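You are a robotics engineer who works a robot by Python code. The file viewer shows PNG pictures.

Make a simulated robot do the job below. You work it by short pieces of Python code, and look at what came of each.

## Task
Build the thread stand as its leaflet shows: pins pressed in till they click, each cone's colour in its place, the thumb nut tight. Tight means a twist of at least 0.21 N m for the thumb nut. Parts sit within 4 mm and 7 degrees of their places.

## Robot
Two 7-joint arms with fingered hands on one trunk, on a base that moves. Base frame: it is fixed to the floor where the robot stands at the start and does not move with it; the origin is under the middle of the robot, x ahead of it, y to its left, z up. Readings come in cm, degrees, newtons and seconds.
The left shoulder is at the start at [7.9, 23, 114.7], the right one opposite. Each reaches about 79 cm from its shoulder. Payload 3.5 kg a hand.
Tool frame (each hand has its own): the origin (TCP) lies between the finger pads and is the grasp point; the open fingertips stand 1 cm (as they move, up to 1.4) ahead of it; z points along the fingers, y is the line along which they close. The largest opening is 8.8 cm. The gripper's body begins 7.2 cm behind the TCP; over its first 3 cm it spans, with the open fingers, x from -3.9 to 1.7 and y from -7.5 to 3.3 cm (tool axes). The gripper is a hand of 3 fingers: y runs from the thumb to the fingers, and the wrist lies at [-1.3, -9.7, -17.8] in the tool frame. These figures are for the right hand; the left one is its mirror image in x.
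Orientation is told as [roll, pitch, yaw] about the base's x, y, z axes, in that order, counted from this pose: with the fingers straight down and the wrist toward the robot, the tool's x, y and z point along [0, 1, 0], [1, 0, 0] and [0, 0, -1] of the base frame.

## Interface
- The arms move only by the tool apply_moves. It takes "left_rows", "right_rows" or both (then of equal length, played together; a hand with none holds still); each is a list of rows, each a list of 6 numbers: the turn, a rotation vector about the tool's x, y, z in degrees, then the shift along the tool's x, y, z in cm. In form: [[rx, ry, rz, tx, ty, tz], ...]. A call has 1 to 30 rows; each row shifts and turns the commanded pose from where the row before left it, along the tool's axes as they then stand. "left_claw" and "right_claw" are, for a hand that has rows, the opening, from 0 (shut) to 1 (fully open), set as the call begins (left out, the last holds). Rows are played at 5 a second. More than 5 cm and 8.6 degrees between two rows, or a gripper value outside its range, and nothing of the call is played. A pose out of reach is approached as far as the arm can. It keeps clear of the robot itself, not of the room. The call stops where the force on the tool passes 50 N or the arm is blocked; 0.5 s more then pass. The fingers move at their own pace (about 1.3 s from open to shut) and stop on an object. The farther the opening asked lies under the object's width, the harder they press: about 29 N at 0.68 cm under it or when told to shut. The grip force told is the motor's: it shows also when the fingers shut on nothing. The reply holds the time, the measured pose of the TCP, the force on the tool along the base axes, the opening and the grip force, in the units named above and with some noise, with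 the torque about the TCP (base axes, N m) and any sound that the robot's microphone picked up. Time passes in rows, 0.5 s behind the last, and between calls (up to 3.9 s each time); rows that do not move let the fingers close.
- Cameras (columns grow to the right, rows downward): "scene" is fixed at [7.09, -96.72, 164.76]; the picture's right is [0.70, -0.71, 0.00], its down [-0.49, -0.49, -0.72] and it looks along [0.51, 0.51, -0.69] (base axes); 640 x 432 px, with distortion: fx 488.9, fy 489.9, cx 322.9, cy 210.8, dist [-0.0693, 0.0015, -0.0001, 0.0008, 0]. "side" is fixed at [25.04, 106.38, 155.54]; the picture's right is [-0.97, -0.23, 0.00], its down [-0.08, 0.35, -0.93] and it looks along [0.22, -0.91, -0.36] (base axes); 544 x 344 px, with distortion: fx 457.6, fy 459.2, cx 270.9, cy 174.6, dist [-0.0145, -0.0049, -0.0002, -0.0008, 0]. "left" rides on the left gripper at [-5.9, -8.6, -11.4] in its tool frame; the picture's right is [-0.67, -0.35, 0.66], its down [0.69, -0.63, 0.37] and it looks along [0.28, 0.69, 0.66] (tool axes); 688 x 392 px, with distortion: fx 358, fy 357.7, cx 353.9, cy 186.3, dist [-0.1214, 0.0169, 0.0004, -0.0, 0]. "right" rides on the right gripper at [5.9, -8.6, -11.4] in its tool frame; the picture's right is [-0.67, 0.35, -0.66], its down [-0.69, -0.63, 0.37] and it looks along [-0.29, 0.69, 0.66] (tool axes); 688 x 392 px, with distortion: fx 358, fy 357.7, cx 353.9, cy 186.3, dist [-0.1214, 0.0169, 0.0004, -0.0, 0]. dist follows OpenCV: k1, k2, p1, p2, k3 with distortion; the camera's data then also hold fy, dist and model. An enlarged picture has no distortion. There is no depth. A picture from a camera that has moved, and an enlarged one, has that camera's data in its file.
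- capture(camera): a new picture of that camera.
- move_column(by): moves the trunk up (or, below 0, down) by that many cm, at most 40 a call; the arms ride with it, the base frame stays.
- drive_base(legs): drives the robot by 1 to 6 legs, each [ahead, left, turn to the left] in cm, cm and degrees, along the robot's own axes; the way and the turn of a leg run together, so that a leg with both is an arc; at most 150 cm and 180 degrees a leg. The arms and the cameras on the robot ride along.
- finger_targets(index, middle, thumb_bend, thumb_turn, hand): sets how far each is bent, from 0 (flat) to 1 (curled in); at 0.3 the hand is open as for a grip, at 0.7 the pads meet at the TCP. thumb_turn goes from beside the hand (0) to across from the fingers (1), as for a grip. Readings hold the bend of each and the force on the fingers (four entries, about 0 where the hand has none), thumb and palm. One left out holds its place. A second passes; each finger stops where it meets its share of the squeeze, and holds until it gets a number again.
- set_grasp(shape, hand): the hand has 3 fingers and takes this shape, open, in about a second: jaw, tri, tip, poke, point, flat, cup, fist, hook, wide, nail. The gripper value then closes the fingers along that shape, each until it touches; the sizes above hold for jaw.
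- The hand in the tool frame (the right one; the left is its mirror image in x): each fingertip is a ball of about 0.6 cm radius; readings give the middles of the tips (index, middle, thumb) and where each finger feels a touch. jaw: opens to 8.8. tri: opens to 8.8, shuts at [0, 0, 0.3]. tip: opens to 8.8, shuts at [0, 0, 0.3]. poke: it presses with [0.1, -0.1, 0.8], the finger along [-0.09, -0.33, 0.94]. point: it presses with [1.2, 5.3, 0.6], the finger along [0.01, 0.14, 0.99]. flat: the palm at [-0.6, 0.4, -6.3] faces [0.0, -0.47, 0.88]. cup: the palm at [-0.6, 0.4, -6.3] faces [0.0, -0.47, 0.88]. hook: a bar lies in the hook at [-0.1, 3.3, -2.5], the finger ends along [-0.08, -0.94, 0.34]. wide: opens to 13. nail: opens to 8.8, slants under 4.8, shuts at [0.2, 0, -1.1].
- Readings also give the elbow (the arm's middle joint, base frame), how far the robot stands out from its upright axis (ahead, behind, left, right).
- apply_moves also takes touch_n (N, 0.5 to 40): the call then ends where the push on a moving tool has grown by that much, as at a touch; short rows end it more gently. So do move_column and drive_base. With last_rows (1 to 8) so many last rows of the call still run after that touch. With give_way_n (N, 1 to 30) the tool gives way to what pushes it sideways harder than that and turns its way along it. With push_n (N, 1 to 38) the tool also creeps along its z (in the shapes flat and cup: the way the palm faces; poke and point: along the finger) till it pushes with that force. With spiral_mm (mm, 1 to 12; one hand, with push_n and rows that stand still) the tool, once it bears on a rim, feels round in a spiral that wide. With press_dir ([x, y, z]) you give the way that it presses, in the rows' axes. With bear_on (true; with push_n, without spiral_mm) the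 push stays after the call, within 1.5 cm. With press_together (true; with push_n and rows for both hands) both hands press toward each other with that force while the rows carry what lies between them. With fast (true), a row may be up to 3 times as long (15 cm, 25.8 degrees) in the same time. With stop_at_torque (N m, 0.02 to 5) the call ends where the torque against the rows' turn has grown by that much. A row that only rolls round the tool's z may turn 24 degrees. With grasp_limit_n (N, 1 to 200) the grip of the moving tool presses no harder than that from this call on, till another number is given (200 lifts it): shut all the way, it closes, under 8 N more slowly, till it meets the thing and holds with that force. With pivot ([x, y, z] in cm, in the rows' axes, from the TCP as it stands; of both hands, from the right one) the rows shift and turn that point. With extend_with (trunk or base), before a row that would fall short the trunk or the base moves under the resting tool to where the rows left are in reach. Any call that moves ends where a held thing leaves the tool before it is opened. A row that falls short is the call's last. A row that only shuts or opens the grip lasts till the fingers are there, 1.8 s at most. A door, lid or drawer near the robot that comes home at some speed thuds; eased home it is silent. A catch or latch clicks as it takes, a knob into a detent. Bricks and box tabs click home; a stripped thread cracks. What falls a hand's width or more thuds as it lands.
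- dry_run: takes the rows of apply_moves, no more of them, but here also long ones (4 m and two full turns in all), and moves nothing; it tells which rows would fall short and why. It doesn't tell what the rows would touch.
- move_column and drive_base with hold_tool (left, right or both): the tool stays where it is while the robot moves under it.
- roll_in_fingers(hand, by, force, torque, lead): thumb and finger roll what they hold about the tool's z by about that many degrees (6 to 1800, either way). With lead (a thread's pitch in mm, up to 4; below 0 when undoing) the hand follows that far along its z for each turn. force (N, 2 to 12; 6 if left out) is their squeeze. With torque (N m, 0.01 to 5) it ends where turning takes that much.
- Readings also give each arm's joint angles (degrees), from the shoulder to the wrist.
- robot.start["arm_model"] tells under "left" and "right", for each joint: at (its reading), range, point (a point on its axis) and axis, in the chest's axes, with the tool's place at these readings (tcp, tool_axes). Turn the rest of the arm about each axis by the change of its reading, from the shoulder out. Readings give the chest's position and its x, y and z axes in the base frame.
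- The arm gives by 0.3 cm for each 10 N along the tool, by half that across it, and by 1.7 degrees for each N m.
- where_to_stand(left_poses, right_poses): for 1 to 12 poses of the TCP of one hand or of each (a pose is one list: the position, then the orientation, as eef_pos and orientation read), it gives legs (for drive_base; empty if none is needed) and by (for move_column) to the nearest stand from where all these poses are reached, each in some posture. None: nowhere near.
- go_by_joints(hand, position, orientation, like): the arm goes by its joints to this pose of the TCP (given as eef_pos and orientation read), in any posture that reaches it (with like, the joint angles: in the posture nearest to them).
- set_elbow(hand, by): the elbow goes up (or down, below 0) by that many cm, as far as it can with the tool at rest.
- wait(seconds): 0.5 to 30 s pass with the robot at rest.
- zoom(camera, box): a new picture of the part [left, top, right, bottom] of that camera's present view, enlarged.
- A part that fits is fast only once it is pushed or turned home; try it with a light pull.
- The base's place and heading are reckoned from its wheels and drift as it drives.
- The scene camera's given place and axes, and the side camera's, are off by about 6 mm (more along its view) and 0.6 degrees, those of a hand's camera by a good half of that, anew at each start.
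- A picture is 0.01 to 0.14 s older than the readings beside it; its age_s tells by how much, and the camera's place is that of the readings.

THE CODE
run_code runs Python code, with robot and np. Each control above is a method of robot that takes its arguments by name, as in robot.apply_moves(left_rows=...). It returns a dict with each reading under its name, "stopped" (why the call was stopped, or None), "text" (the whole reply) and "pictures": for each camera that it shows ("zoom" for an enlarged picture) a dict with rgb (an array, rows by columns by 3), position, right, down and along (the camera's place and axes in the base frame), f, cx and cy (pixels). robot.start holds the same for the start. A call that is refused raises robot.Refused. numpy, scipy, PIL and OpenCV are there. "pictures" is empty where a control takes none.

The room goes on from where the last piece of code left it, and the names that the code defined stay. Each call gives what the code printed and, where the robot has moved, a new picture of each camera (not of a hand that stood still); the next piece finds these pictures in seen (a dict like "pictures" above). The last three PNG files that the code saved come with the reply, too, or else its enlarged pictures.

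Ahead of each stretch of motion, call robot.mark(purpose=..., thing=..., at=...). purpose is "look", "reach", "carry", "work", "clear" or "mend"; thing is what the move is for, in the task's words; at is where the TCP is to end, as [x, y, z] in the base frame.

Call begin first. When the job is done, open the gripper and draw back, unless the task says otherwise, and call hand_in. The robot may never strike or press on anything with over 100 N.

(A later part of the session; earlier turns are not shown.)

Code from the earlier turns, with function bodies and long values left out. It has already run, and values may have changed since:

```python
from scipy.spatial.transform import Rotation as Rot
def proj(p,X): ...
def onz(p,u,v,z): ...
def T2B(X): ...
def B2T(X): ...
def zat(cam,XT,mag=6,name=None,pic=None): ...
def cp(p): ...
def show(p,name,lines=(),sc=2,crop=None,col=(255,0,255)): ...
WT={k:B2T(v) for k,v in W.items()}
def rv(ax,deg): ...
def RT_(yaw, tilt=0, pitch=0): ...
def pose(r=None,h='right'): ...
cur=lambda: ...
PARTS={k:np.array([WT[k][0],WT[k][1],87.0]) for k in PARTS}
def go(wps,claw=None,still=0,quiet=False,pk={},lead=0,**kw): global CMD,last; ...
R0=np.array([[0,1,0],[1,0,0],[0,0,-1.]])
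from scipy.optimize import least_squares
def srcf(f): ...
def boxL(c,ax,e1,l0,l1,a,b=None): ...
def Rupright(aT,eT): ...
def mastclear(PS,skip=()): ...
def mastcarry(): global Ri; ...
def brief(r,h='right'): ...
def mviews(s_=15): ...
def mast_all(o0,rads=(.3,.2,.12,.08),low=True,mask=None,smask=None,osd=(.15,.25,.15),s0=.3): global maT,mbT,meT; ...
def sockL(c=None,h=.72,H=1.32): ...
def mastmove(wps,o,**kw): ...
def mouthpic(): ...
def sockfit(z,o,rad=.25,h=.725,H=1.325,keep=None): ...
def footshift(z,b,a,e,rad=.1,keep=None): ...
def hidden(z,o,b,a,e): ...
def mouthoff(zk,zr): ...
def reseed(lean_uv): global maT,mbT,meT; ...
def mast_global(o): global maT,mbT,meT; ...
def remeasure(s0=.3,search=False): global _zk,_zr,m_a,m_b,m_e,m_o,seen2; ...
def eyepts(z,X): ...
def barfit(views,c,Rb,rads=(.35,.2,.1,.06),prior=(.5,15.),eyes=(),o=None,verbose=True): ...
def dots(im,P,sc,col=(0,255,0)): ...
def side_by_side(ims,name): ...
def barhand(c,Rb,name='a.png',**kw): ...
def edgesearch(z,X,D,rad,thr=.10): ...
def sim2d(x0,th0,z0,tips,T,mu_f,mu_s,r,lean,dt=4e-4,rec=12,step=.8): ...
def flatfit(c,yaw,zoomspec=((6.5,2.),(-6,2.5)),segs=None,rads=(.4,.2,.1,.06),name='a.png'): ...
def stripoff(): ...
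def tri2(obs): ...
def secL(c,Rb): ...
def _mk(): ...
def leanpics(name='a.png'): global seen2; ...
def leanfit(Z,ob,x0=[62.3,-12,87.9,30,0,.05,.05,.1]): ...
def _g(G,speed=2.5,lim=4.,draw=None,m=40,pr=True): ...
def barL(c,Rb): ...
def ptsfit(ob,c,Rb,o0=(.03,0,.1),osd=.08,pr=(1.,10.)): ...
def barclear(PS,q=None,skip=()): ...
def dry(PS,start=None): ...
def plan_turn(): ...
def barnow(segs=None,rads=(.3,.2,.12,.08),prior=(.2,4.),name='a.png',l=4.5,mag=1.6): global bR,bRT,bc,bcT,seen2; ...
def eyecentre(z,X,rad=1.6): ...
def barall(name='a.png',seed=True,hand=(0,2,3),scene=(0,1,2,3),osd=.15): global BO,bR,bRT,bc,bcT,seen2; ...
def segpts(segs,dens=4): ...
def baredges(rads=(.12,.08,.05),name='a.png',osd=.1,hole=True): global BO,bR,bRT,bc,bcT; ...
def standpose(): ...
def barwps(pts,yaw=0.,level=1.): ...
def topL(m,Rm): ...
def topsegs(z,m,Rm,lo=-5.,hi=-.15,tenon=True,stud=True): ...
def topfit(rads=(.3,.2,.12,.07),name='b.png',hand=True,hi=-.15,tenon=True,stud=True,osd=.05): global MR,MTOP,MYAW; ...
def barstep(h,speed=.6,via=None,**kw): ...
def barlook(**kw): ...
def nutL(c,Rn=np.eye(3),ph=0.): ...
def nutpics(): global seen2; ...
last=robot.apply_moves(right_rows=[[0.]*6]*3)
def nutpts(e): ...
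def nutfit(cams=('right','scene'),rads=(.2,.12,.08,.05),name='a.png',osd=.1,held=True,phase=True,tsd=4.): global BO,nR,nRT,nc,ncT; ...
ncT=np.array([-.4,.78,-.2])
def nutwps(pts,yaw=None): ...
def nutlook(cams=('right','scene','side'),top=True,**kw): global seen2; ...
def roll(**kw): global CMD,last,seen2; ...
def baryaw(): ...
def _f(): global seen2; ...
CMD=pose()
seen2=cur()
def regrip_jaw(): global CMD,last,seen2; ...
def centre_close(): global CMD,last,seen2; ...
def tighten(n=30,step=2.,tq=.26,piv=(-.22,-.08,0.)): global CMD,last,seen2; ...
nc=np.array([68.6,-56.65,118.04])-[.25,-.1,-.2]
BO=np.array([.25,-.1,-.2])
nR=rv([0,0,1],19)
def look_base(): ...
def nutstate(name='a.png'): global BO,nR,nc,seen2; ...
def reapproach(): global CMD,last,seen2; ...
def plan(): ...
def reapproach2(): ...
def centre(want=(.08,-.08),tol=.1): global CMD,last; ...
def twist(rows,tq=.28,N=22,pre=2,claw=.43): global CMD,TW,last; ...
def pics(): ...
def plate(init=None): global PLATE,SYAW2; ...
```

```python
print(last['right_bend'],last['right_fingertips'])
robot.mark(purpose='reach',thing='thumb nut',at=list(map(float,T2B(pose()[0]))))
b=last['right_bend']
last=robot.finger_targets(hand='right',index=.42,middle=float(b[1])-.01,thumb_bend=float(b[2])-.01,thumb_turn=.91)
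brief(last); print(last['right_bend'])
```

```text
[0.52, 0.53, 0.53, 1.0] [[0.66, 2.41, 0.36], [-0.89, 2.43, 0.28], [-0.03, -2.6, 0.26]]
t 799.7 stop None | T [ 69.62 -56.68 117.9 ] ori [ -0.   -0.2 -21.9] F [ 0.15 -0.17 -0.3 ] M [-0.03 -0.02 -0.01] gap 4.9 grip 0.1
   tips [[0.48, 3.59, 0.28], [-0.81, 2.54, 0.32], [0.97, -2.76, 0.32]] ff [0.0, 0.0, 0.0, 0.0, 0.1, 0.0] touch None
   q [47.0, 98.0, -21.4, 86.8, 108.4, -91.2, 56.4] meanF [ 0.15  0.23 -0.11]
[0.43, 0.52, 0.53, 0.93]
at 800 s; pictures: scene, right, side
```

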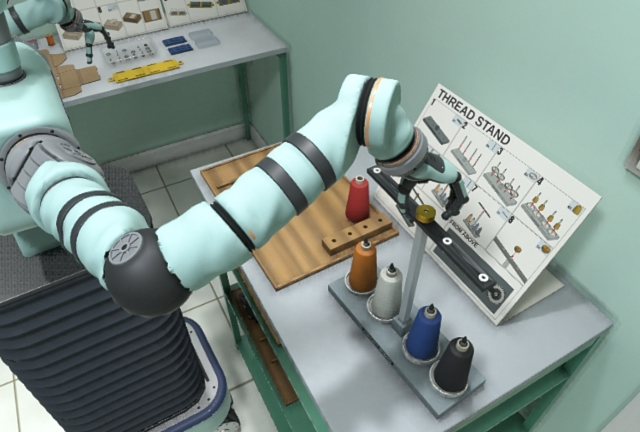

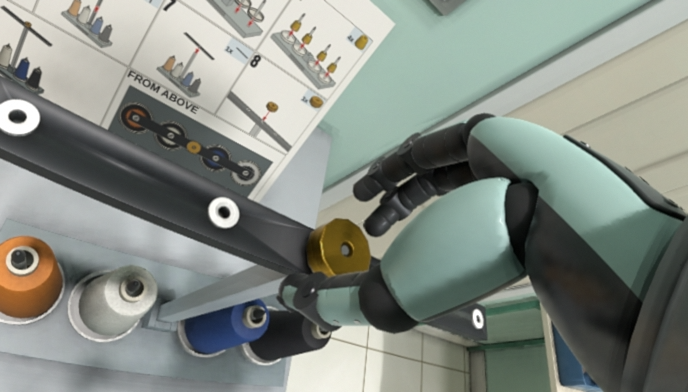

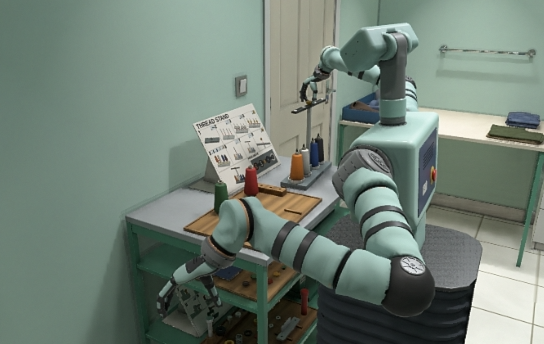

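```python
def wind(want=(-.12,-.05),yaw=20,nut=(69.5,-56.55),z=117.97):
    Rv=RT_(yaw); tgt=np.r_[nut,z]-Rv@[want[0],want[1],0]
    robot.mark(purpose='reach',thing='thumb nut',at=list(map(float,T2B(tgt))))
    go([(tgt,Rv,4.2)],still=0,grasp_limit_n=30)
    print(last['right_bend']); return nutstate()
wind()
```

```text
rows 9 miss [-0.01  0.04  0.05] [-0.2 -0.1 -0.2]
t 801.8 stop None | T [ 69.49 -56.38 118.02] ori [-0.2  0.  19.8] F [-0.47 -0.95  0.2 ] M [0.01 0.   0.04] gap 4.9 grip 0.2
   tips [[0.48, 3.59, 0.28], [-0.81, 2.54, 0.32], [0.97, -2.76, 0.32]] ff [0.0, 0.0, 0.0, 0.1, 0.0, 0.0] touch None
   q [47.5, 90.4, -13.5, 70.3, 131.1, -99.3, 6.7] meanF None
[0.43, 0.52, 0.53, 0.93]
nut in tool [-0.13 -0.01 -0.13] | fixed cams [ 69.6  -56.57 118.04] lean deg [-0.1 -0.4] offset [ 0.1   0.15 -0.04] inliers 194
nut phase 4.3
at 802 s; pictures: scene, right, side, a.png
```

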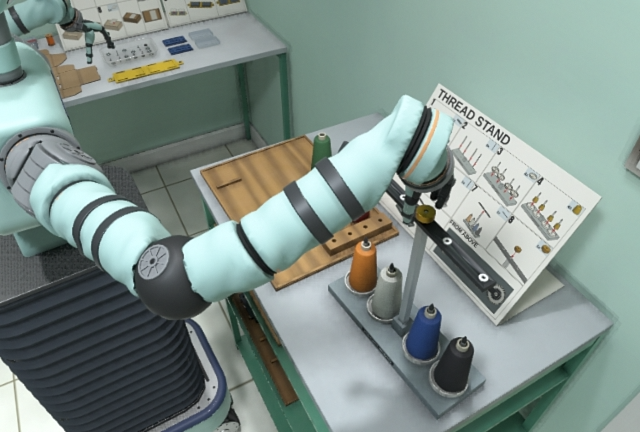

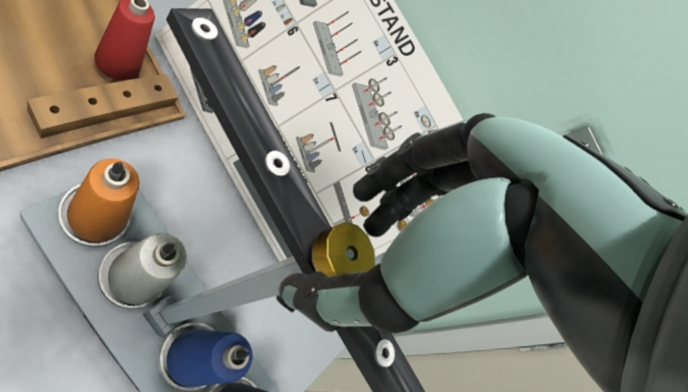

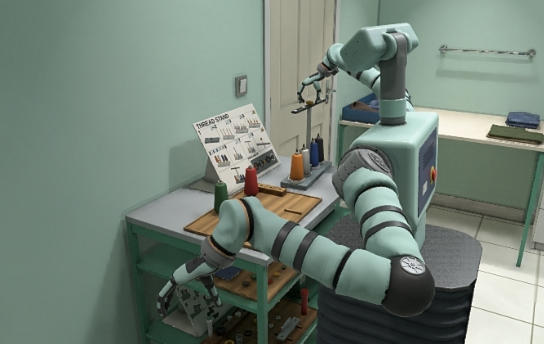

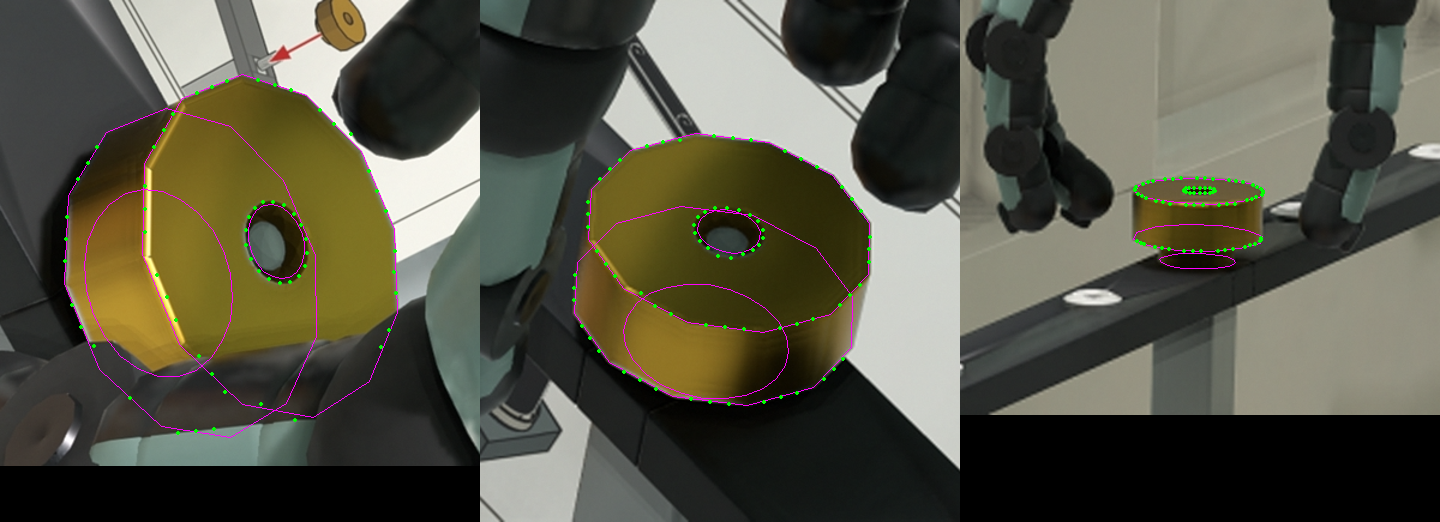

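```python
def stroke(rows=(8,11,11),turn=.965,top=.33,m=.69,t=.68):
    global last,CMD,RS
    robot.mark(purpose='work',thing='thumb nut',at=list(map(float,T2B(pose()[0]))))
    r1=robot.finger_targets(hand='right',middle=m,thumb_bend=t,thumb_turn=turn); RS=[r1]
    T_=r1['right_fingertips']; M1=r1['right_moment'][2]
    if T_[2][0]-T_[1][0]<2.7 and M1<top+.03:
        RS.append(robot.apply_moves(right_rows=[[0,0,float(a),0,0,0] for a in rows],stop_at_torque=float(max(.05,top-M1))))
    last=robot.finger_targets(hand='right',middle=.52,thumb_bend=.52); RS.append(last)
    for r in RS: brief(r); print('   bend',r['right_bend'])
    CMD=pose(); nutstate(); baryaw()
stroke()
```

```text
t 802.9 stop None | T [ 69.4  -56.38 118.27] ori [-0.2 -0.2 20. ] F [-1.33 -0.46  1.9 ] M [-0.04 -0.11  0.09] gap 3.37 grip 13.0
   tips [[0.48, 3.59, 0.28], [-1.05, 1.81, 0.83], [0.11, -1.35, 0.4]] ff [0.0, 12.0, 0.0, 0.0, 13.1, 0.0] touch [None, [-1.09, 1.49, 0.81], [0.18, -0.87, 0.38]]
   q [47.5, 90.4, -13.4, 70.3, 131.2, -99.3, 6.5] meanF [-0.14 -0.12  1.34]
   bend [0.43, 0.55, 0.68, 1.0]
t 804.0 stop None | T [ 69.61 -56.07 118.15] ori [ 0.3 -0.1 -9.7] F [0.94 3.46 1.9 ] M [-0.02 -0.11  0.11] gap 3.11 grip 11.7
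   tips [[0.48, 3.59, 0.28], [-1.08, 2.1, 0.92], [0.14, -0.96, 0.29]] ff [0.0, 10.6, 0.1, 0.0, 12.3, 0.1] touch [None, [-1.04, 1.85, 0.76], [-0.01, -0.59, 0.31]]
   q [44.2, 98.1, -18.4, 83.9, 115.2, -87.7, 40.1] meanF None
   bend [0.43, 0.53, 0.68, 1.0]
t 805.2 stop None | T [ 69.53 -56.27 118.11] ori [ 0.2  0.2 -9.9] F [-0.01  0.82 -0.5 ] M [-0.02 -0.01 -0.01] gap 4.88 grip 0.0
   tips [[0.48, 3.59, 0.28], [-1.03, 2.67, 0.4], [0.39, -2.76, 0.25]] ff [0.0, 0.0, 0.0, 0.1, 0.0, 0.1] touch None
   q [44.3, 98.0, -18.6, 83.8, 115.1, -87.9, 40.2] meanF [0.01 0.46 0.43]
   bend [0.43, 0.52, 0.5, 0.97]
nut in tool [-0.09  0.03 -0.18] | fixed cams [ 69.6  -56.54 118.04] lean deg [ 0.1 -0.3] offset [ 0.17 -0.03 -0.16] inliers 187
nut phase 6.3
bar yaw 0.37 (stand 3.50) [[69.47, -44.39], [69.57, -61.57], [69.63, -68.73]]
at 805 s; pictures: scene, right, side, a.png
```

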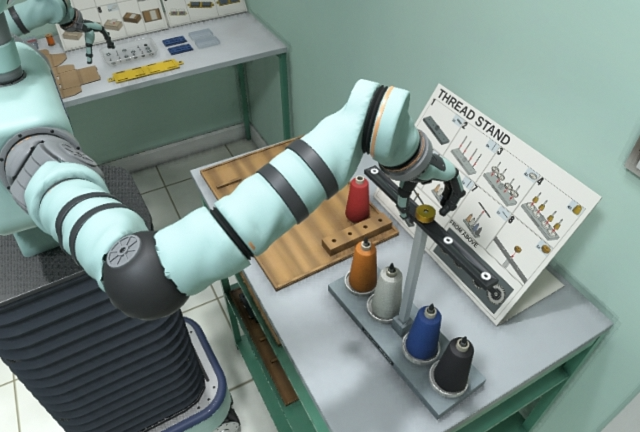

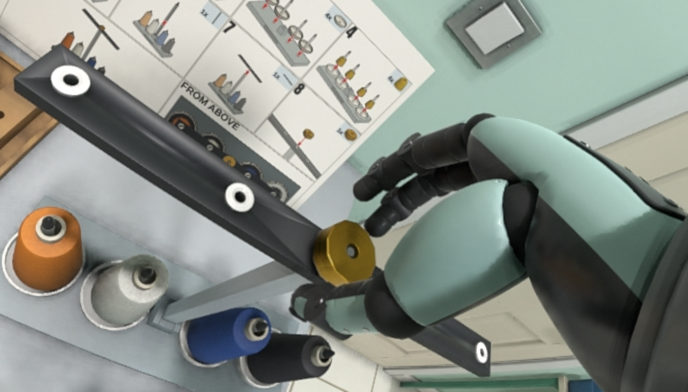

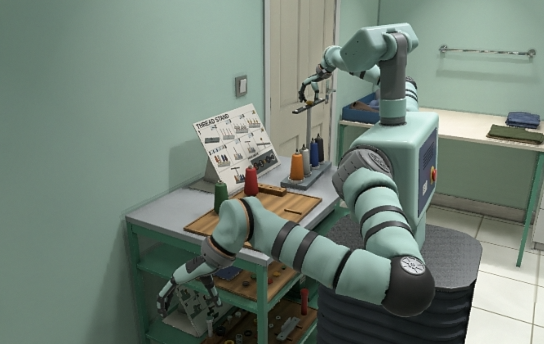

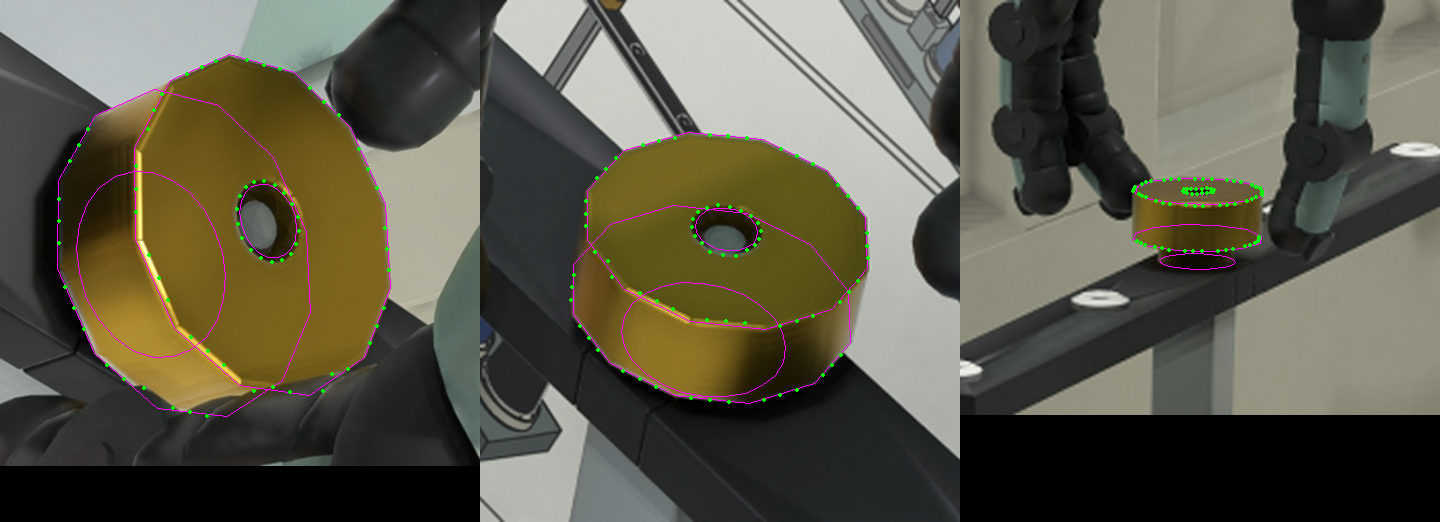

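```python
robot.mark(purpose='reach',thing='thumb nut',at=list(map(float,T2B(pose()[0]))))
last=robot.finger_targets(hand='right',index=.5,middle=.5,thumb_bend=.5,thumb_turn=.9); brief(last)
wind(want=(.4,-.05),yaw=35,nut=(69.5,-56.56),z=118.02)
print('z %.3f'%(nc+BO)[2])
```

```text
t 806.1 stop None | T [ 69.52 -56.26 118.12] ori [ 0.2  0.2 -9.9] F [-0.57  0.57 -0.1 ] M [-0.02 -0.01  0.03] gap 4.28 grip 0.2
   tips [[0.55, 2.82, 0.28], [-1.01, 2.83, 0.39], [1.03, -2.85, 0.32]] ff [0.0, 0.0, 0.1, 0.0, 0.0, 0.1] touch None
   q [44.3, 98.0, -18.6, 83.8, 115.1, -87.9, 40.2] meanF [-0.21  0.1  -0.23]
rows 10 miss [ 0.02 -0.25  0.02] [-0.  -0.  -0.3]
t 808.5 stop None | T [ 69.79 -57.11 118.04] ori [ 0.   0.  34.7] F [-0.42 -0.73  0.2 ] M [ 0.    0.   -0.03] gap 4.29 grip 0.0
   tips [[0.55, 2.82, 0.28], [-1.01, 2.83, 0.39], [1.03, -2.85, 0.32]] ff [0.0, 0.1, 0.0, 0.1, 0.0, 0.1] touch None
   q [56.9, 84.6, -15.8, 57.9, 138.6, -113.6, -5.4] meanF None
[0.5, 0.5, 0.52, 0.93]
nut in tool [ 0.51  0.06 -0.17] | fixed cams [ 69.61 -56.54 118.04] lean deg [ 0.2 -0.2] offset [ 0.12  0.04 -0.2 ] inliers 170
nut phase 6.5
z 118.038
at 808 s; pictures: scene, right, side, a.png
```

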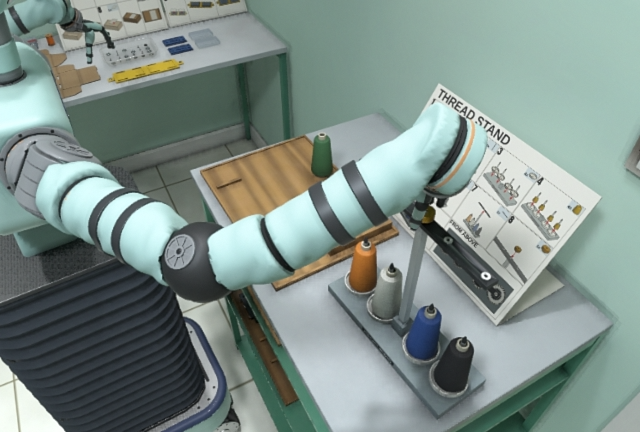

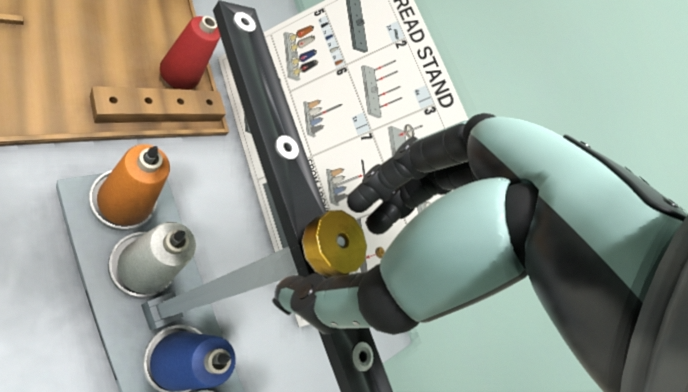

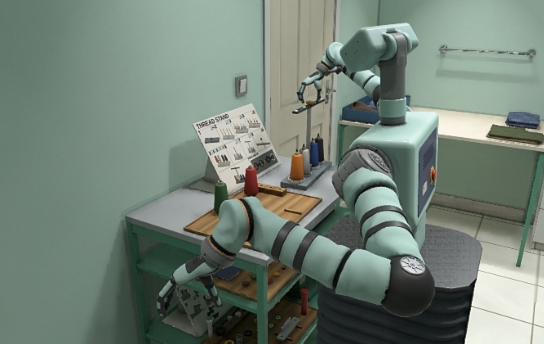

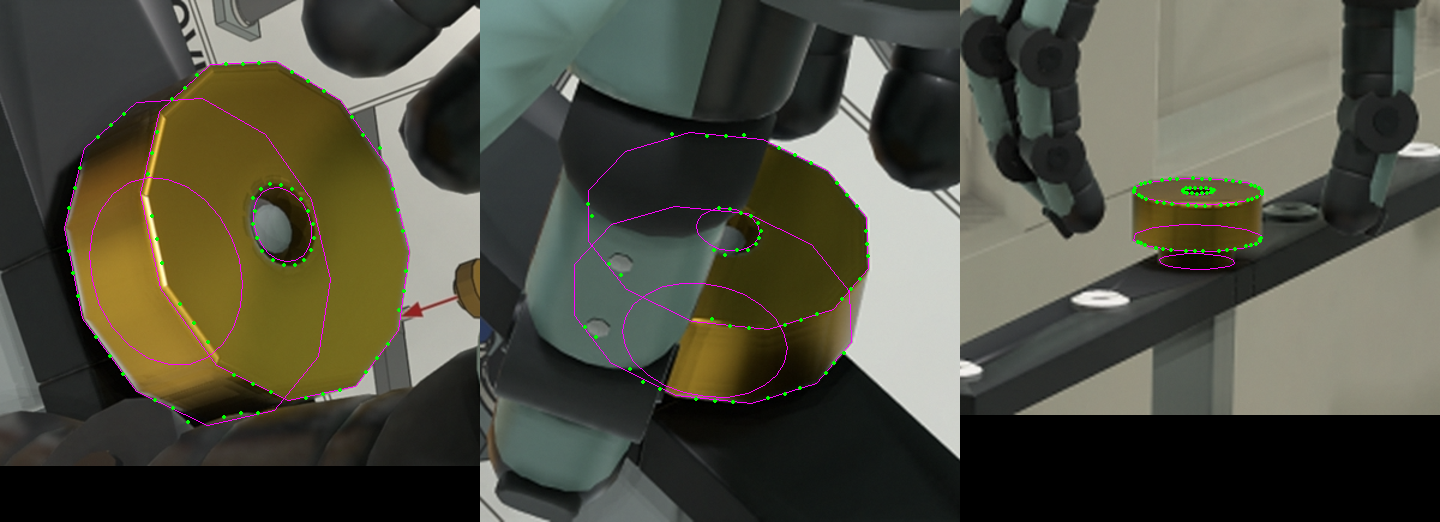

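```python
LOG=[]
def rec(tag,name=None):
    global seen2,nc,nR,BO
    brief(last); seen2=cur()
    nutfit(cams=('right','scene','side'),phase=True,held=False,osd=.2,rads=(.35,.25,.15,.1,.06),name=name)
    p,R=pose(); F=B2T(last['right_force']); M=B2T(last['right_moment']); d=R@ncT; tq=M[2]-(d[0]*F[1]-d[1]*F[0])/100
    ph=np.degrees(np.arctan2(nR[1,0],nR[0,0]))%30; yaw=np.degrees(Rot.from_matrix(R@R0.T).as_euler('xyz'))[2]
    LOG.append(dict(tag=tag,t=last['clock'],yaw=yaw,ph=ph,tq=tq,F=F,ncT=ncT.copy(),r=last))
    print('== %s yaw %.1f phase %.1f torque %.3f z %.3f bend'%(tag,yaw,ph,tq,(nc+BO)[2]),last['right_bend']); return tq,F
def watch():
    global last,CMD
    robot.mark(purpose='work',thing='thumb nut',at=list(map(float,T2B(pose()[0]))))
    last=robot.apply_moves(right_rows=[[0,0,0,.2,.08,0]]); 
    last=robot.finger_targets(hand='right',index=.74,middle=.72,thumb_bend=.78)
    tq,F=rec('shut',name='b.png')
    if np.hypot(*F[:2])<4 and tq<.3 and last['right_finger forces'][4]>8:
        last=robot.apply_moves(right_rows=[[0,0,6.,0,0,0]]*2,pivot=[float(ncT[0]),float(ncT[1]),0.],stop_at_torque=float(max(.05,.33-tq)))
        rec('step1',name='a.png')
    CMD=pose()
watch()
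```

```text
t 810.2 stop None | T [ 69.71 -56.77 118.06] ori [ 0.   0.  34.9] F [-1.67  0.07  1.3 ] M [-0.01 -0.04  0.18] gap 1.38 grip 22.0
   tips [[0.71, 1.81, 0.35], [-1.05, 1.51, 0.5], [1.23, -1.04, 0.39]] ff [11.4, 9.7, 0.1, 0.1, 22.0, 0.1] touch [[0.57, 1.5, 0.41], [-0.81, 1.25, 0.52], [1.13, -0.84, 0.36]]
   q [56.4, 84.7, -15.6, 58.7, 138.7, -113.2, -5.3] meanF [-0.49  0.01  0.62]
nut in tool [ 0.43 -0.3  -0.54] | fixed cams [ 69.7  -56.51 118.03] lean deg [-0.3  0.8] offset [ 0.58  0.03 -0.57] inliers 119
== shut yaw 34.9 phase 6.4 torque 0.177 z 118.029 bend [0.59, 0.6, 0.69, 0.95]
t 811.4 stop stopped in row 2 (right hand): the held thing left the tool; the commanded pose is now the measured one | T [ 69.91 -56.44 117.65] ori [-0.3 -0.2 23.3] F [ 3.32  3.06 -1.1 ] M [0.   0.02 0.05] gap 0.03 grip 2.7
   tips [[0.53, 0.79, 0.11], [-0.88, 0.75, 0.22], [1.49, 1.41, -0.82]] ff [2.9, 3.1, 0.0, 0.0, 0.1, 0.0] touch [[0.56, 0.73, -0.26], [-0.92, 0.32, 0.19], None]
   q [49.8, 88.7, -14.3, 67.1, 132.4, -101.9, 3.0] meanF None
nut in tool [ 0.45 -0.78 -0.61] | fixed cams [ 69.91 -56.39 117.97] lean deg [ 4.2 -1. ] offset [ 0.94  0.15 -0.52] inliers 87
== step1 yaw 23.3 phase 4.9 torque 0.081 z 117.970 bend [0.71, 0.7, 0.85, 0.94]
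at 811 s; pictures: scene, right, side, b.png, a.png
```

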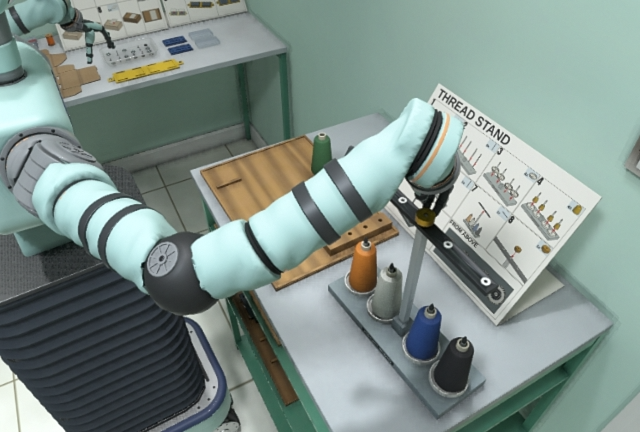

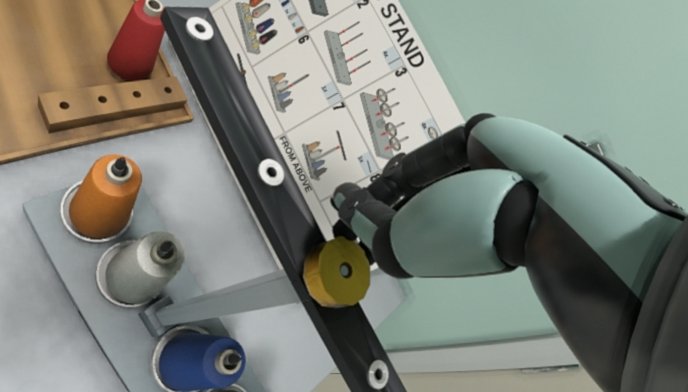

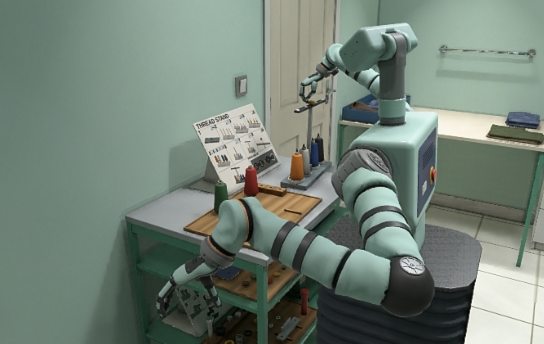

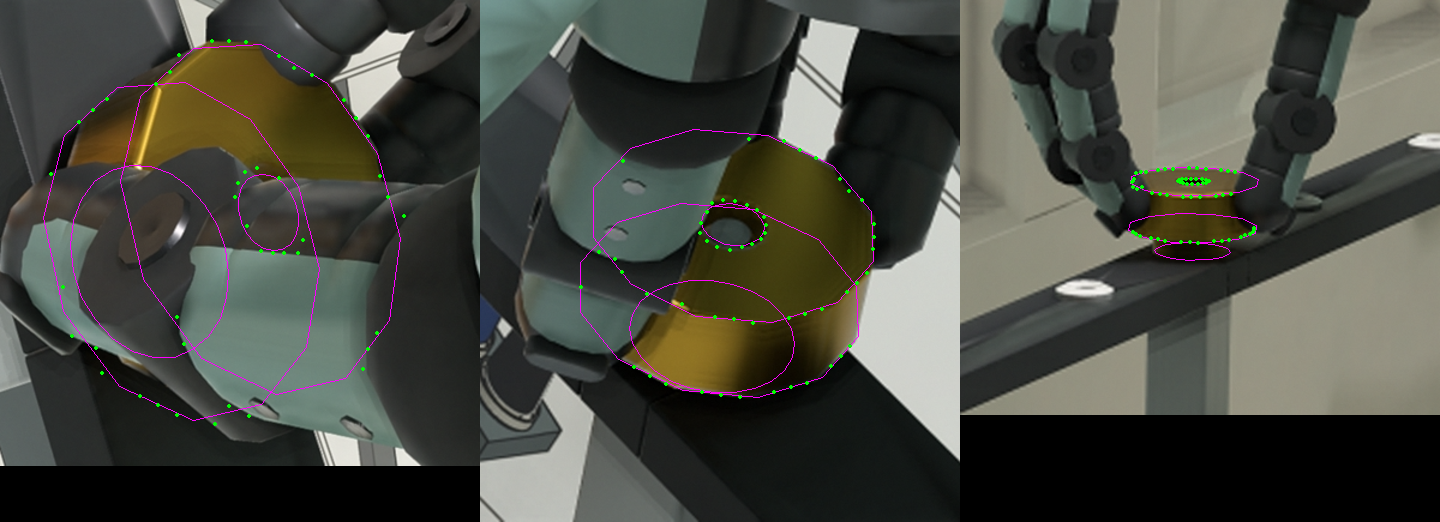

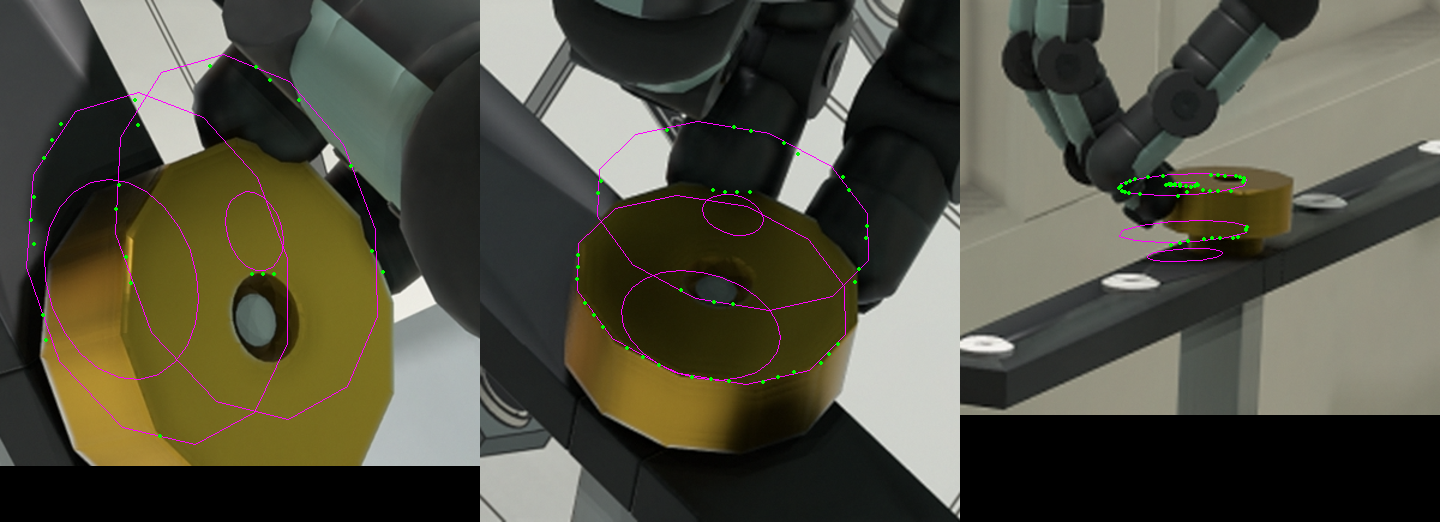

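```python
def free2():
    global last,CMD
    p,R=CMD; a=p+np.array([.95,.9,0])
    robot.mark(purpose='mend',thing='thumb nut',at=list(map(float,T2B(a+[0,0,2.3]))))
    go([(a,R,.45),(a+[0,0,2.3],R,1.1)])
    last=robot.finger_targets(hand='right',index=.36,middle=.36,thumb_bend=.36,thumb_turn=.925); brief(last); print(last['right_bend'])
    nutstate(); baryaw(); plate(); print('z %.3f'%(nc+BO)[2])
free2()
```

```text
rows 6 miss [-0.06 -0.34  0.14] [-0.1  0.1 -0. ]
t 812.9 stop None | T [ 70.8  -55.88 120.09] ori [-0.4 -0.1 23.3] F [-0.48 -0.54 -0.4 ] M [-0.02 -0.01 -0.04] gap 1.36 grip 0.1
   tips [[0.42, -0.71, -0.66], [-0.8, -0.63, -0.35], [1.8, 1.93, -1.07]] ff [0.0, 0.1, 0.1, 0.1, 0.1, 0.0] touch None
   q [58.3, 86.5, -17.6, 64.3, 131.5, -106.9, 6.4] meanF None
t 814.3 stop None | T [ 70.79 -55.88 120.09] ori [-0.4 -0.1 23.3] F [ 0.37 -0.21 -0.3 ] M [ 0.02  0.06 -0.04] gap 7.26 grip 0.2
   tips [[0.48, 4.3, 0.24], [-0.97, 3.97, 0.44], [0.94, -4.55, 0.12]] ff [0.0, 0.1, 0.0, 0.0, 0.1, 0.0] touch None
   q [58.2, 86.5, -17.6, 64.3, 131.5, -106.9, 6.4] meanF [-0.16  0.01 -0.01]
[0.36, 0.39, 0.37, 0.92]
nut in tool [-0.1  -1.49  1.84] | fixed cams [ 69.6  -56.56 118.04] lean deg [-0.2 -0.2] offset [ 0.13 -0.1  -0.2 ] inliers 194
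nut phase 5.8
bar yaw 0.33 (stand 3.50) [[69.52, -51.6], [69.58, -61.62], [69.61, -68.75]]
plate centre 69.52 -56.47 yaw 3.07 half 5.44 15.75 n 103
z 118.041
at 814 s; pictures: scene, right, side, a.png
```

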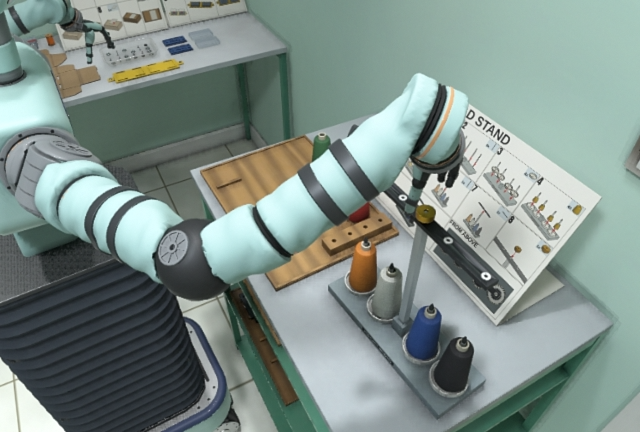

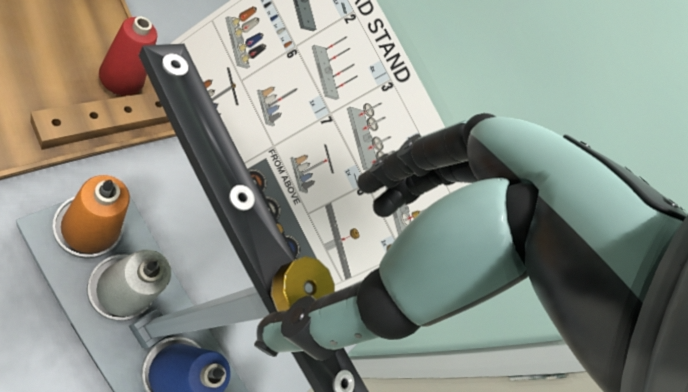

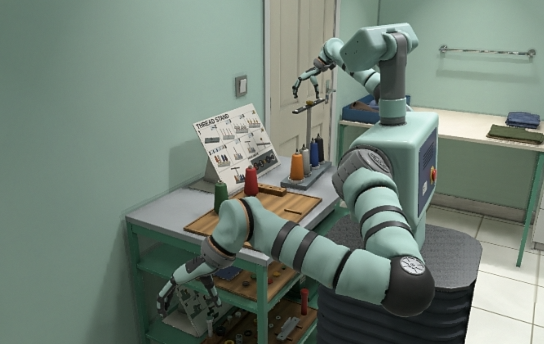

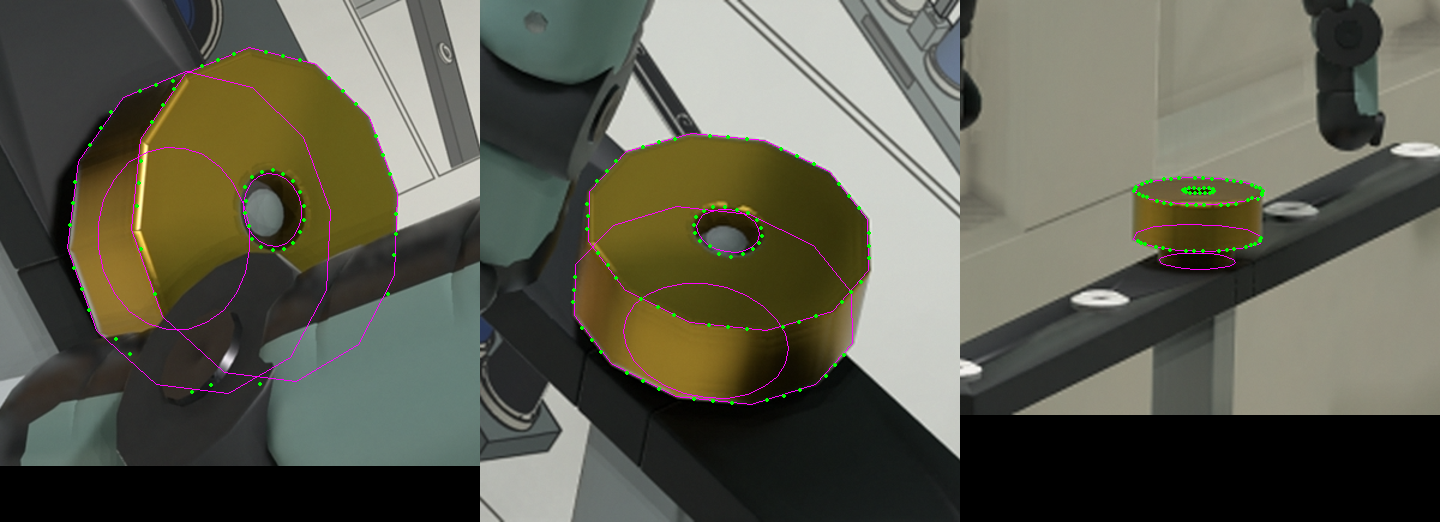

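```python
def gripsim(P,mode,N,xt,xn,turn,t0,T,piv=None,xi=.5,xm=-.9,use=(1,1),dt=1e-4,rec_every=200):
    """planar model; P: dict of arrays. turn: (deg,seconds) starting at t0 after first touch. returns torque history, end state"""
    K=len(P['c']); one=np.ones(K)
    x0=np.stack([xi*one,xm*one,xt*one],1); n0=np.stack([xn*one,0*one],1); pv=n0.copy() if piv is None else np.stack([piv*one,0*one],1)
    R0_=P['R0'][:,None]; sg=np.array([1,1,-1.]); use=np.array([use[0],use[1],1.])
    X=x0.copy(); Y=sg*np.sqrt(np.maximum(R0_**2-(X-n0[:,:1])**2,.3))
    if mode=='claw':
        yy=(Y[:,:2]*use[:2]).max(1); Y[:,0]=yy; Y[:,1]=yy
    Ya=Y.copy(); n=n0.copy(); V=np.zeros((K,3,2)); vn=np.zeros((K,2)); m=.002; H=[]
    k=np.stack([P['kf'],P['kf'],P['kt']],1); fr=P['fr'][:,None]; b=P['b'][:,None]; ang=0.; w=0.
    for s in range(int(T/dt)):
        t=s*dt; wc=np.radians(turn[0])/turn[1] if t0<=t<t0+turn[1] else 0.; w+=(wc-w)*dt/.08; ang+=w*dt
        dx=X-n[:,:1]; dy=Y-n[:,1:]; d=np.hypot(dx,dy); ex,ey=dx/d,dy/d; pen=np.maximum(R0_-d,0)*use
        rvx=V[...,0]-vn[:,:1]; rvy=V[...,1]-vn[:,1:]; fn=np.maximum(P['kc'][:,None]*pen-(pen>0)*1.5*(rvx*ex+rvy*ey),0)
        tx,ty=-ey,ex; vs=rvx*tx+rvy*ty+w*1.3; ft=np.clip(vs/P['c'][:,None],-P['mu'][:,None]*fn,P['mu'][:,None]*fn)
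        Fx=fn*ex-ft*tx; Fy=fn*ey-ft*ty      # on the tips
        ks=40.; sp=ks*(Ya-Y); Nn=N*min(1,t/.2)
        if mode=='claw':
            e=(-(sp[:,:2]*use[:2]).sum(1)-Nn); va=np.clip(e*.6,-3.3,3.3); Ya[:,0]+=va*dt; Ya[:,1]+=va*dt; Ya[:,2]+=np.clip((Nn-sp[:,2])*.6,-3.3,3.3)*dt
        else:
            sh=np.array([.5,.5,use[:2].sum()/2])*Nn; Ya+=np.clip((-sg*sh-sp)*.6,-3.3,3.3)*dt*use
        lat=np.clip(k*(x0-X),-P['sat'][:,None],P['sat'][:,None])-b*V[...,0]-fr*np.tanh(V[...,0]/.4)
        V[...,0]+=(Fx+lat)/m*dt; V[...,1]+=(Fy+sp-1.*V[...,1])/m*dt; X+=V[...,0]*dt; Y+=V[...,1]*dt
        c_,s_=np.cos(ang),np.sin(ang); r=n0-pv; rest=pv+np.stack([c_*r[:,0]+s_*r[:,1],-s_*r[:,0]+c_*r[:,1]],1)
        dn=n-rest; q=np.hypot(*dn.T)+1e-9; fm=(1.5*q+P['km']*np.maximum(q-.25,0))/q
        vn+=(-np.stack([Fx.sum(1),Fy.sum(1)],1)-fm[:,None]*dn-.2*vn)/m*dt; n+=vn*dt
        if s%rec_every==0: H.append(np.c_[ft.sum(1)*.013,n,X,Y,fm*q,fn])
    return np.array(H)
def sample(K,seed=0):
    g=np.random.default_rng(seed); u=lambda a,b:g.uniform(a,b,K); lu=lambda a,b:np.exp(u(np.log(a),np.log(b)))
    return dict(c=lu(.02,.25),mu=u(.3,1.1),kf=lu(7,30),kt=lu(7,30),fr=u(1,4),b=lu(.2,5),sat=lu(8,40),R0=u(1.75,1.95),kc=lu(50,120),km=lu(8,25))
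import time as _t
def calib(K=1500):
    P=sample(K); t=_t.time(); E={}
    h=gripsim(P,'claw',24,.1,-.13,(0,1),9,1.,xi=.16,use=(1,0))[-1]; E['e1']=((h[:,1]+.5)/.15)**2+((h[:,9]-5.5)/2)**2
    h=gripsim(P,'claw',20.5,.05,0.,(0,1),9,.8)[-1]; E['e2']=((h[:,1]+.12)/.12)**2
    h=gripsim(P,'claw',21,.02,.15,(47,.95),.25,1.5,piv=0.)[-1]; E['e4']=((h[:,0]-.11)/.03)**2+((h[:,3]-.99)/.2)**2+((h[:,5]+.58)/.2)**2+((h[:,1]-.1)/.2)**2
    H=gripsim(P,'ft',25,.3,-.3,(30,.6),.95,1.8,xm=-.9,use=(0,1)); a,h=H[30],H[-1]; E['e5']=((a[:,0]-.09)/.035)**2+((h[:,0]-.09)/.035)**2+((h[:,5]-h[:,4]-1.22)/.25)**2
    H=gripsim(P,'ft',22,1.15,.35,(12,.4),1.,1.8,xm=-1.,xi=.55); a,h=H[25],H[-1]; E['e6']=((a[:,0]-.18)/.035)**2+((a[:,5]-a[:,1]-1.05)/.2)**2+(h[:,8]<0)*4
    print('secs',_t.time()-t); return P,E
PS_,ES_=calib()
def report():
    tot=sum(ES_.values()); o=np.argsort(np.nan_to_num(tot,nan=1e9))[:15]
    for i in o: print('%.1f'%tot[i],{k:round(float(v[i]),1) for k,v in ES_.items()},{k:round(float(v[i]),2) for k,v in PS_.items()})
report()
```

```text
secs 68.03427791595459
3.4 {'e1': 0.4, 'e2': 0.7, 'e4': 0.8, 'e5': 1.1, 'e6': 0.5} {'c': 0.12, 'mu': 0.97, 'kf': 22.97, 'kt': 15.38, 'fr': 2.18, 'b': 0.92, 'sat': 34.62, 'R0': 1.85, 'kc': 80.99, 'km': 21.86}
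4.5 {'e1': 0.6, 'e2': 0.5, 'e4': 0.9, 'e5': 1.3, 'e6': 1.1} {'c': 0.12, 'mu': 1.1, 'kf': 22.11, 'kt': 23.27, 'fr': 1.23, 'b': 2.59, 'sat': 17.51, 'R0': 1.8, 'kc': 117.91, 'km': 21.6}
4.7 {'e1': 1.2, 'e2': 0.7, 'e4': 0.3, 'e5': 1.3, 'e6': 1.1} {'c': 0.12, 'mu': 0.93, 'kf': 18.65, 'kt': 15.94, 'fr': 2.1, 'b': 1.89, 'sat': 15.92, 'R0': 1.91, 'kc': 70.64, 'km': 13.37}
5.3 {'e1': 1.3, 'e2': 0.8, 'e4': 1.2, 'e5': 1.2, 'e6': 0.9} {'c': 0.12, 'mu': 1.02, 'kf': 18.83, 'kt': 15.08, 'fr': 3.18, 'b': 0.33, 'sat': 16.57, 'R0': 1.91, 'kc': 53.69, 'km': 13.17}
5.6 {'e1': 1.8, 'e2': 0.6, 'e4': 2.0, 'e5': 0.7, 'e6': 0.5} {'c': 0.13, 'mu': 0.91, 'kf': 16.3, 'kt': 23.23, 'fr': 1.34, 'b': 0.75, 'sat': 39.99, 'R0': 1.86, 'kc': 67.95, 'km': 11.27}
5.7 {'e1': 1.7, 'e2': 0.7, 'e4': 2.2, 'e5': 0.5, 'e6': 0.5} {'c': 0.1, 'mu': 0.94, 'kf': 16.68, 'kt': 20.72, 'fr': 2.14, 'b': 1.29, 'sat': 34.22, 'R0': 1.79, 'kc': 63.93, 'km': 13.87}
5.7 {'e1': 1.8, 'e2': 0.7, 'e4': 1.4, 'e5': 1.0, 'e6': 0.9} {'c': 0.11, 'mu': 0.74, 'kf': 24.13, 'kt': 25.41, 'fr': 1.61, 'b': 2.25, 'sat': 16.41, 'R0': 1.82, 'kc': 68.11, 'km': 11.25}
5.8 {'e1': 2.6, 'e2': 0.6, 'e4': 0.3, 'e5': 1.4, 'e6': 1.0} {'c': 0.13, 'mu': 0.84, 'kf': 23.09, 'kt': 19.99, 'fr': 1.59, 'b': 0.76, 'sat': 12.21, 'R0': 1.88, 'kc': 90.36, 'km': 9.22}
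5.9 {'e1': 0.5, 'e2': 0.7, 'e4': 2.4, 'e5': 1.3, 'e6': 1.0} {'c': 0.11, 'mu': 1.03, 'kf': 15.84, 'kt': 29.04, 'fr': 3.72, 'b': 1.39, 'sat': 13.63, 'R0': 1.75, 'kc': 61.1, 'km': 21.58}
6.1 {'e1': 1.1, 'e2': 0.7, 'e4': 3.5, 'e5': 0.6, 'e6': 0.2} {'c': 0.11, 'mu': 0.99, 'kf': 16.73, 'kt': 13.08, 'fr': 1.53, 'b': 0.46, 'sat': 18.79, 'R0': 1.88, 'kc': 98.87, 'km': 20.63}
6.2 {'e1': 0.3, 'e2': 0.7, 'e4': 3.2, 'e5': 1.2, 'e6': 0.8} {'c': 0.11, 'mu': 0.61, 'kf': 26.15, 'kt': 15.17, 'fr': 1.5, 'b': 4.15, 'sat': 27.03, 'R0': 1.79, 'kc': 83.65, 'km': 23.82}
6.4 {'e1': 1.8, 'e2': 0.6, 'e4': 1.7, 'e5': 1.1, 'e6': 1.1} {'c': 0.11, 'mu': 1.01, 'kf': 13.9, 'kt': 28.36, 'fr': 1.38, 'b': 4.71, 'sat': 11.07, 'R0': 1.75, 'kc': 102.03, 'km': 10.88}
6.4 {'e1': 2.0, 'e2': 0.9, 'e4': 2.0, 'e5': 0.7, 'e6': 0.8} {'c': 0.09, 'mu': 0.99, 'kf': 20.35, 'kt': 14.22, 'fr': 2.43, 'b': 1.61, 'sat': 16.22, 'R0': 1.84, 'kc': 57.7, 'km': 23.11}
6.4 {'e1': 0.5, 'e2': 0.7, 'e4': 2.2, 'e5': 1.2, 'e6': 1.8} {'c': 0.12, 'mu': 0.97, 'kf': 12.55, 'kt': 27.09, 'fr': 1.35, 'b': 3.44, 'sat': 22.78, 'R0': 1.93, 'kc': 62.5, 'km': 18.96}
6.6 {'e1': 0.8, 'e2': 0.0, 'e4': 2.0, 'e5': 3.0, 'e6': 0.9} {'c': 0.03, 'mu': 0.79, 'kf': 9.56, 'kt': 7.25, 'fr': 2.12, 'b': 2.42, 'sat': 19.69, 'R0': 1.78, 'kc': 109.63, 'km': 16.95}
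at 814 s; pictures: none, as the robot has not moved
```

```python
def best(n=30):
    tot=np.nan_to_num(sum(ES_.values()),nan=1e9); o=np.argsort(tot)[:n]; return {k:np.tile(v[o],3) for k,v in PS_.items()},np.repeat([-.12,0,.12],n)
def trial(mode,N,xt,xn,deg,speed,t0,after=.55):
    P,err=best(); H=gripsim(P,mode,N,xt,xn+err,(deg,deg/speed),t0,t0+deg/speed+after,piv=xn,xi=.52,xm=-.92)
    tq=H[:,:,0]; pk=np.minimum(tq[:-3],tq[3:]).max(0); ie=int((t0+deg/speed+.25)/.02); off=(H[-1,:,8]-H[-1,:,2]>-.6)|(H[-1,:,9]>6)
    print(mode,'N',N,'xt',xt,'xn',xn,'deg',deg,'v',speed,'t0',t0,'| peak',np.percentile(pk,[10,50,90]).round(2),'end',np.percentile(tq[ie],[10,50,90]).round(2),'off %.2f'%off.mean(),'side %.1f'%np.median(H[:,:,9].max(0)))
def scan():
    t=_t.time()
    for N in (10,14,18,25):
        for v,deg in ((60,60),(115,69)): trial('claw',N,.05,.05,deg,v,.15)
    for xt,xn in ((.5,.25),(.8,.4),(1.15,.6)):
        for v,deg in ((60,60),(115,69)): trial('ft',22,xt,xn,deg,v,.4)
    print(_t.time()-t)
scan()
```

```text
claw N 10 xt 0.05 xn 0.05 deg 60 v 60 t0 0.15 | peak [0.21 0.25 0.28] end [0.09 0.13 0.16] off 0.00 side 0.2
claw N 10 xt 0.05 xn 0.05 deg 69 v 115 t0 0.15 | peak [0.22 0.27 0.33] end [0.09 0.14 0.18] off 0.00 side 0.3
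claw N 14 xt 0.05 xn 0.05 deg 60 v 60 t0 0.15 | peak [0.23 0.29 0.33] end [0.1  0.15 0.18] off 0.00 side 0.3
claw N 14 xt 0.05 xn 0.05 deg 69 v 115 t0 0.15 | peak [0.27 0.33 0.38] end [0.1  0.16 0.21] off 0.00 side 0.3
claw N 18 xt 0.05 xn 0.05 deg 60 v 60 t0 0.15 | peak [0.23 0.3  0.35] end [0.09 0.15 0.19] off 0.00 side 1.0
claw N 18 xt 0.05 xn 0.05 deg 69 v 115 t0 0.15 | peak [0.27 0.36 0.42] end [0.08 0.15 0.22] off 0.01 side 0.6
claw N 25 xt 0.05 xn 0.05 deg 60 v 60 t0 0.15 | peak [0.19 0.28 0.33] end [-0.03  0.13  0.18] off 0.19 side 1.6
claw N 25 xt 0.05 xn 0.05 deg 69 v 115 t0 0.15 | peak [0.23 0.34 0.45] end [-0.03  0.1   0.21] off 0.40 side 2.8
ft N 22 xt 0.5 xn 0.25 deg 60 v 60 t0 0.4 | peak [0.23 0.26 0.31] end [0.04 0.1  0.14] off 0.48 side 5.9
ft N 22 xt 0.5 xn 0.25 deg 69 v 115 t0 0.4 | peak [0.28 0.35 0.41] end [0.04 0.12 0.17] off 0.38 side 5.2
ft N 22 xt 0.8 xn 0.4 deg 60 v 60 t0 0.4 | peak [0.22 0.28 0.33] end [0.07 0.13 0.16] off 0.67 side 8.3
ft N 22 xt 0.8 xn 0.4 deg 69 v 115 t0 0.4 | peak [0.28 0.36 0.42] end [0.05 0.14 0.2 ] off 0.70 side 8.6
ft N 22 xt 1.15 xn 0.6 deg 60 v 60 t0 0.4 | peak [0.22 0.26 0.33] end [0.09 0.13 0.19] off 0.88 side 11.0
ft N 22 xt 1.15 xn 0.6 deg 69 v 115 t0 0.4 | peak [0.27 0.34 0.42] end [0.09 0.14 0.21] off 0.88 side 10.6
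47.36965608596802
at 814 s; pictures: none, as the robot has not moved
```

```python
def down3(want=(.03,-.05),yaw=35,nut=(69.52,-56.6),z=117.98):
    Rv=RT_(yaw); tgt=np.r_[nut,z]-Rv@[want[0],want[1],0]
    robot.mark(purpose='reach',thing='thumb nut',at=list(map(float,T2B(tgt))))
    go([(tgt+[0,0,1.8],Rv,1.6),(tgt+[0,0,.5],Rv,.7),(tgt,Rv,.3)],claw=.43,still=1,grasp_limit_n=15)
    print(last['right_bend'],last['right_shape']); return nutstate()
down3()
```

```text
rows 10 miss [-0.15 -0.21  0.12] [ 0.1 -0.1 -0.4]
t 816.6 stop None | T [ 69.43 -56.8  118.1 ] ori [ 0.  -0.1 34.6] F [0.19 0.05 0.  ] M [-0.02  0.    0.04] gap 3.83 grip 0.1
   tips [[0.49, 2.53, 0.33], [-0.84, 2.31, 0.29], [0.01, -2.55, 0.22]] ff [0.0, 0.0, 0.0, 0.0, 0.0, 0.0] touch None
   q [55.6, 85.3, -15.1, 59.3, 139.1, -112.9, -5.1] meanF None
[0.53, 0.54, 0.52, 1.0] jaw
nut in tool [ 0.2   0.17 -0.1 ] | fixed cams [ 69.62 -56.56 118.04] lean deg [ 0.1 -0.2] offset [ 0.24  0.19 -0.28] inliers 173
nut phase 6.3
at 817 s; pictures: scene, right, side, a.png
```

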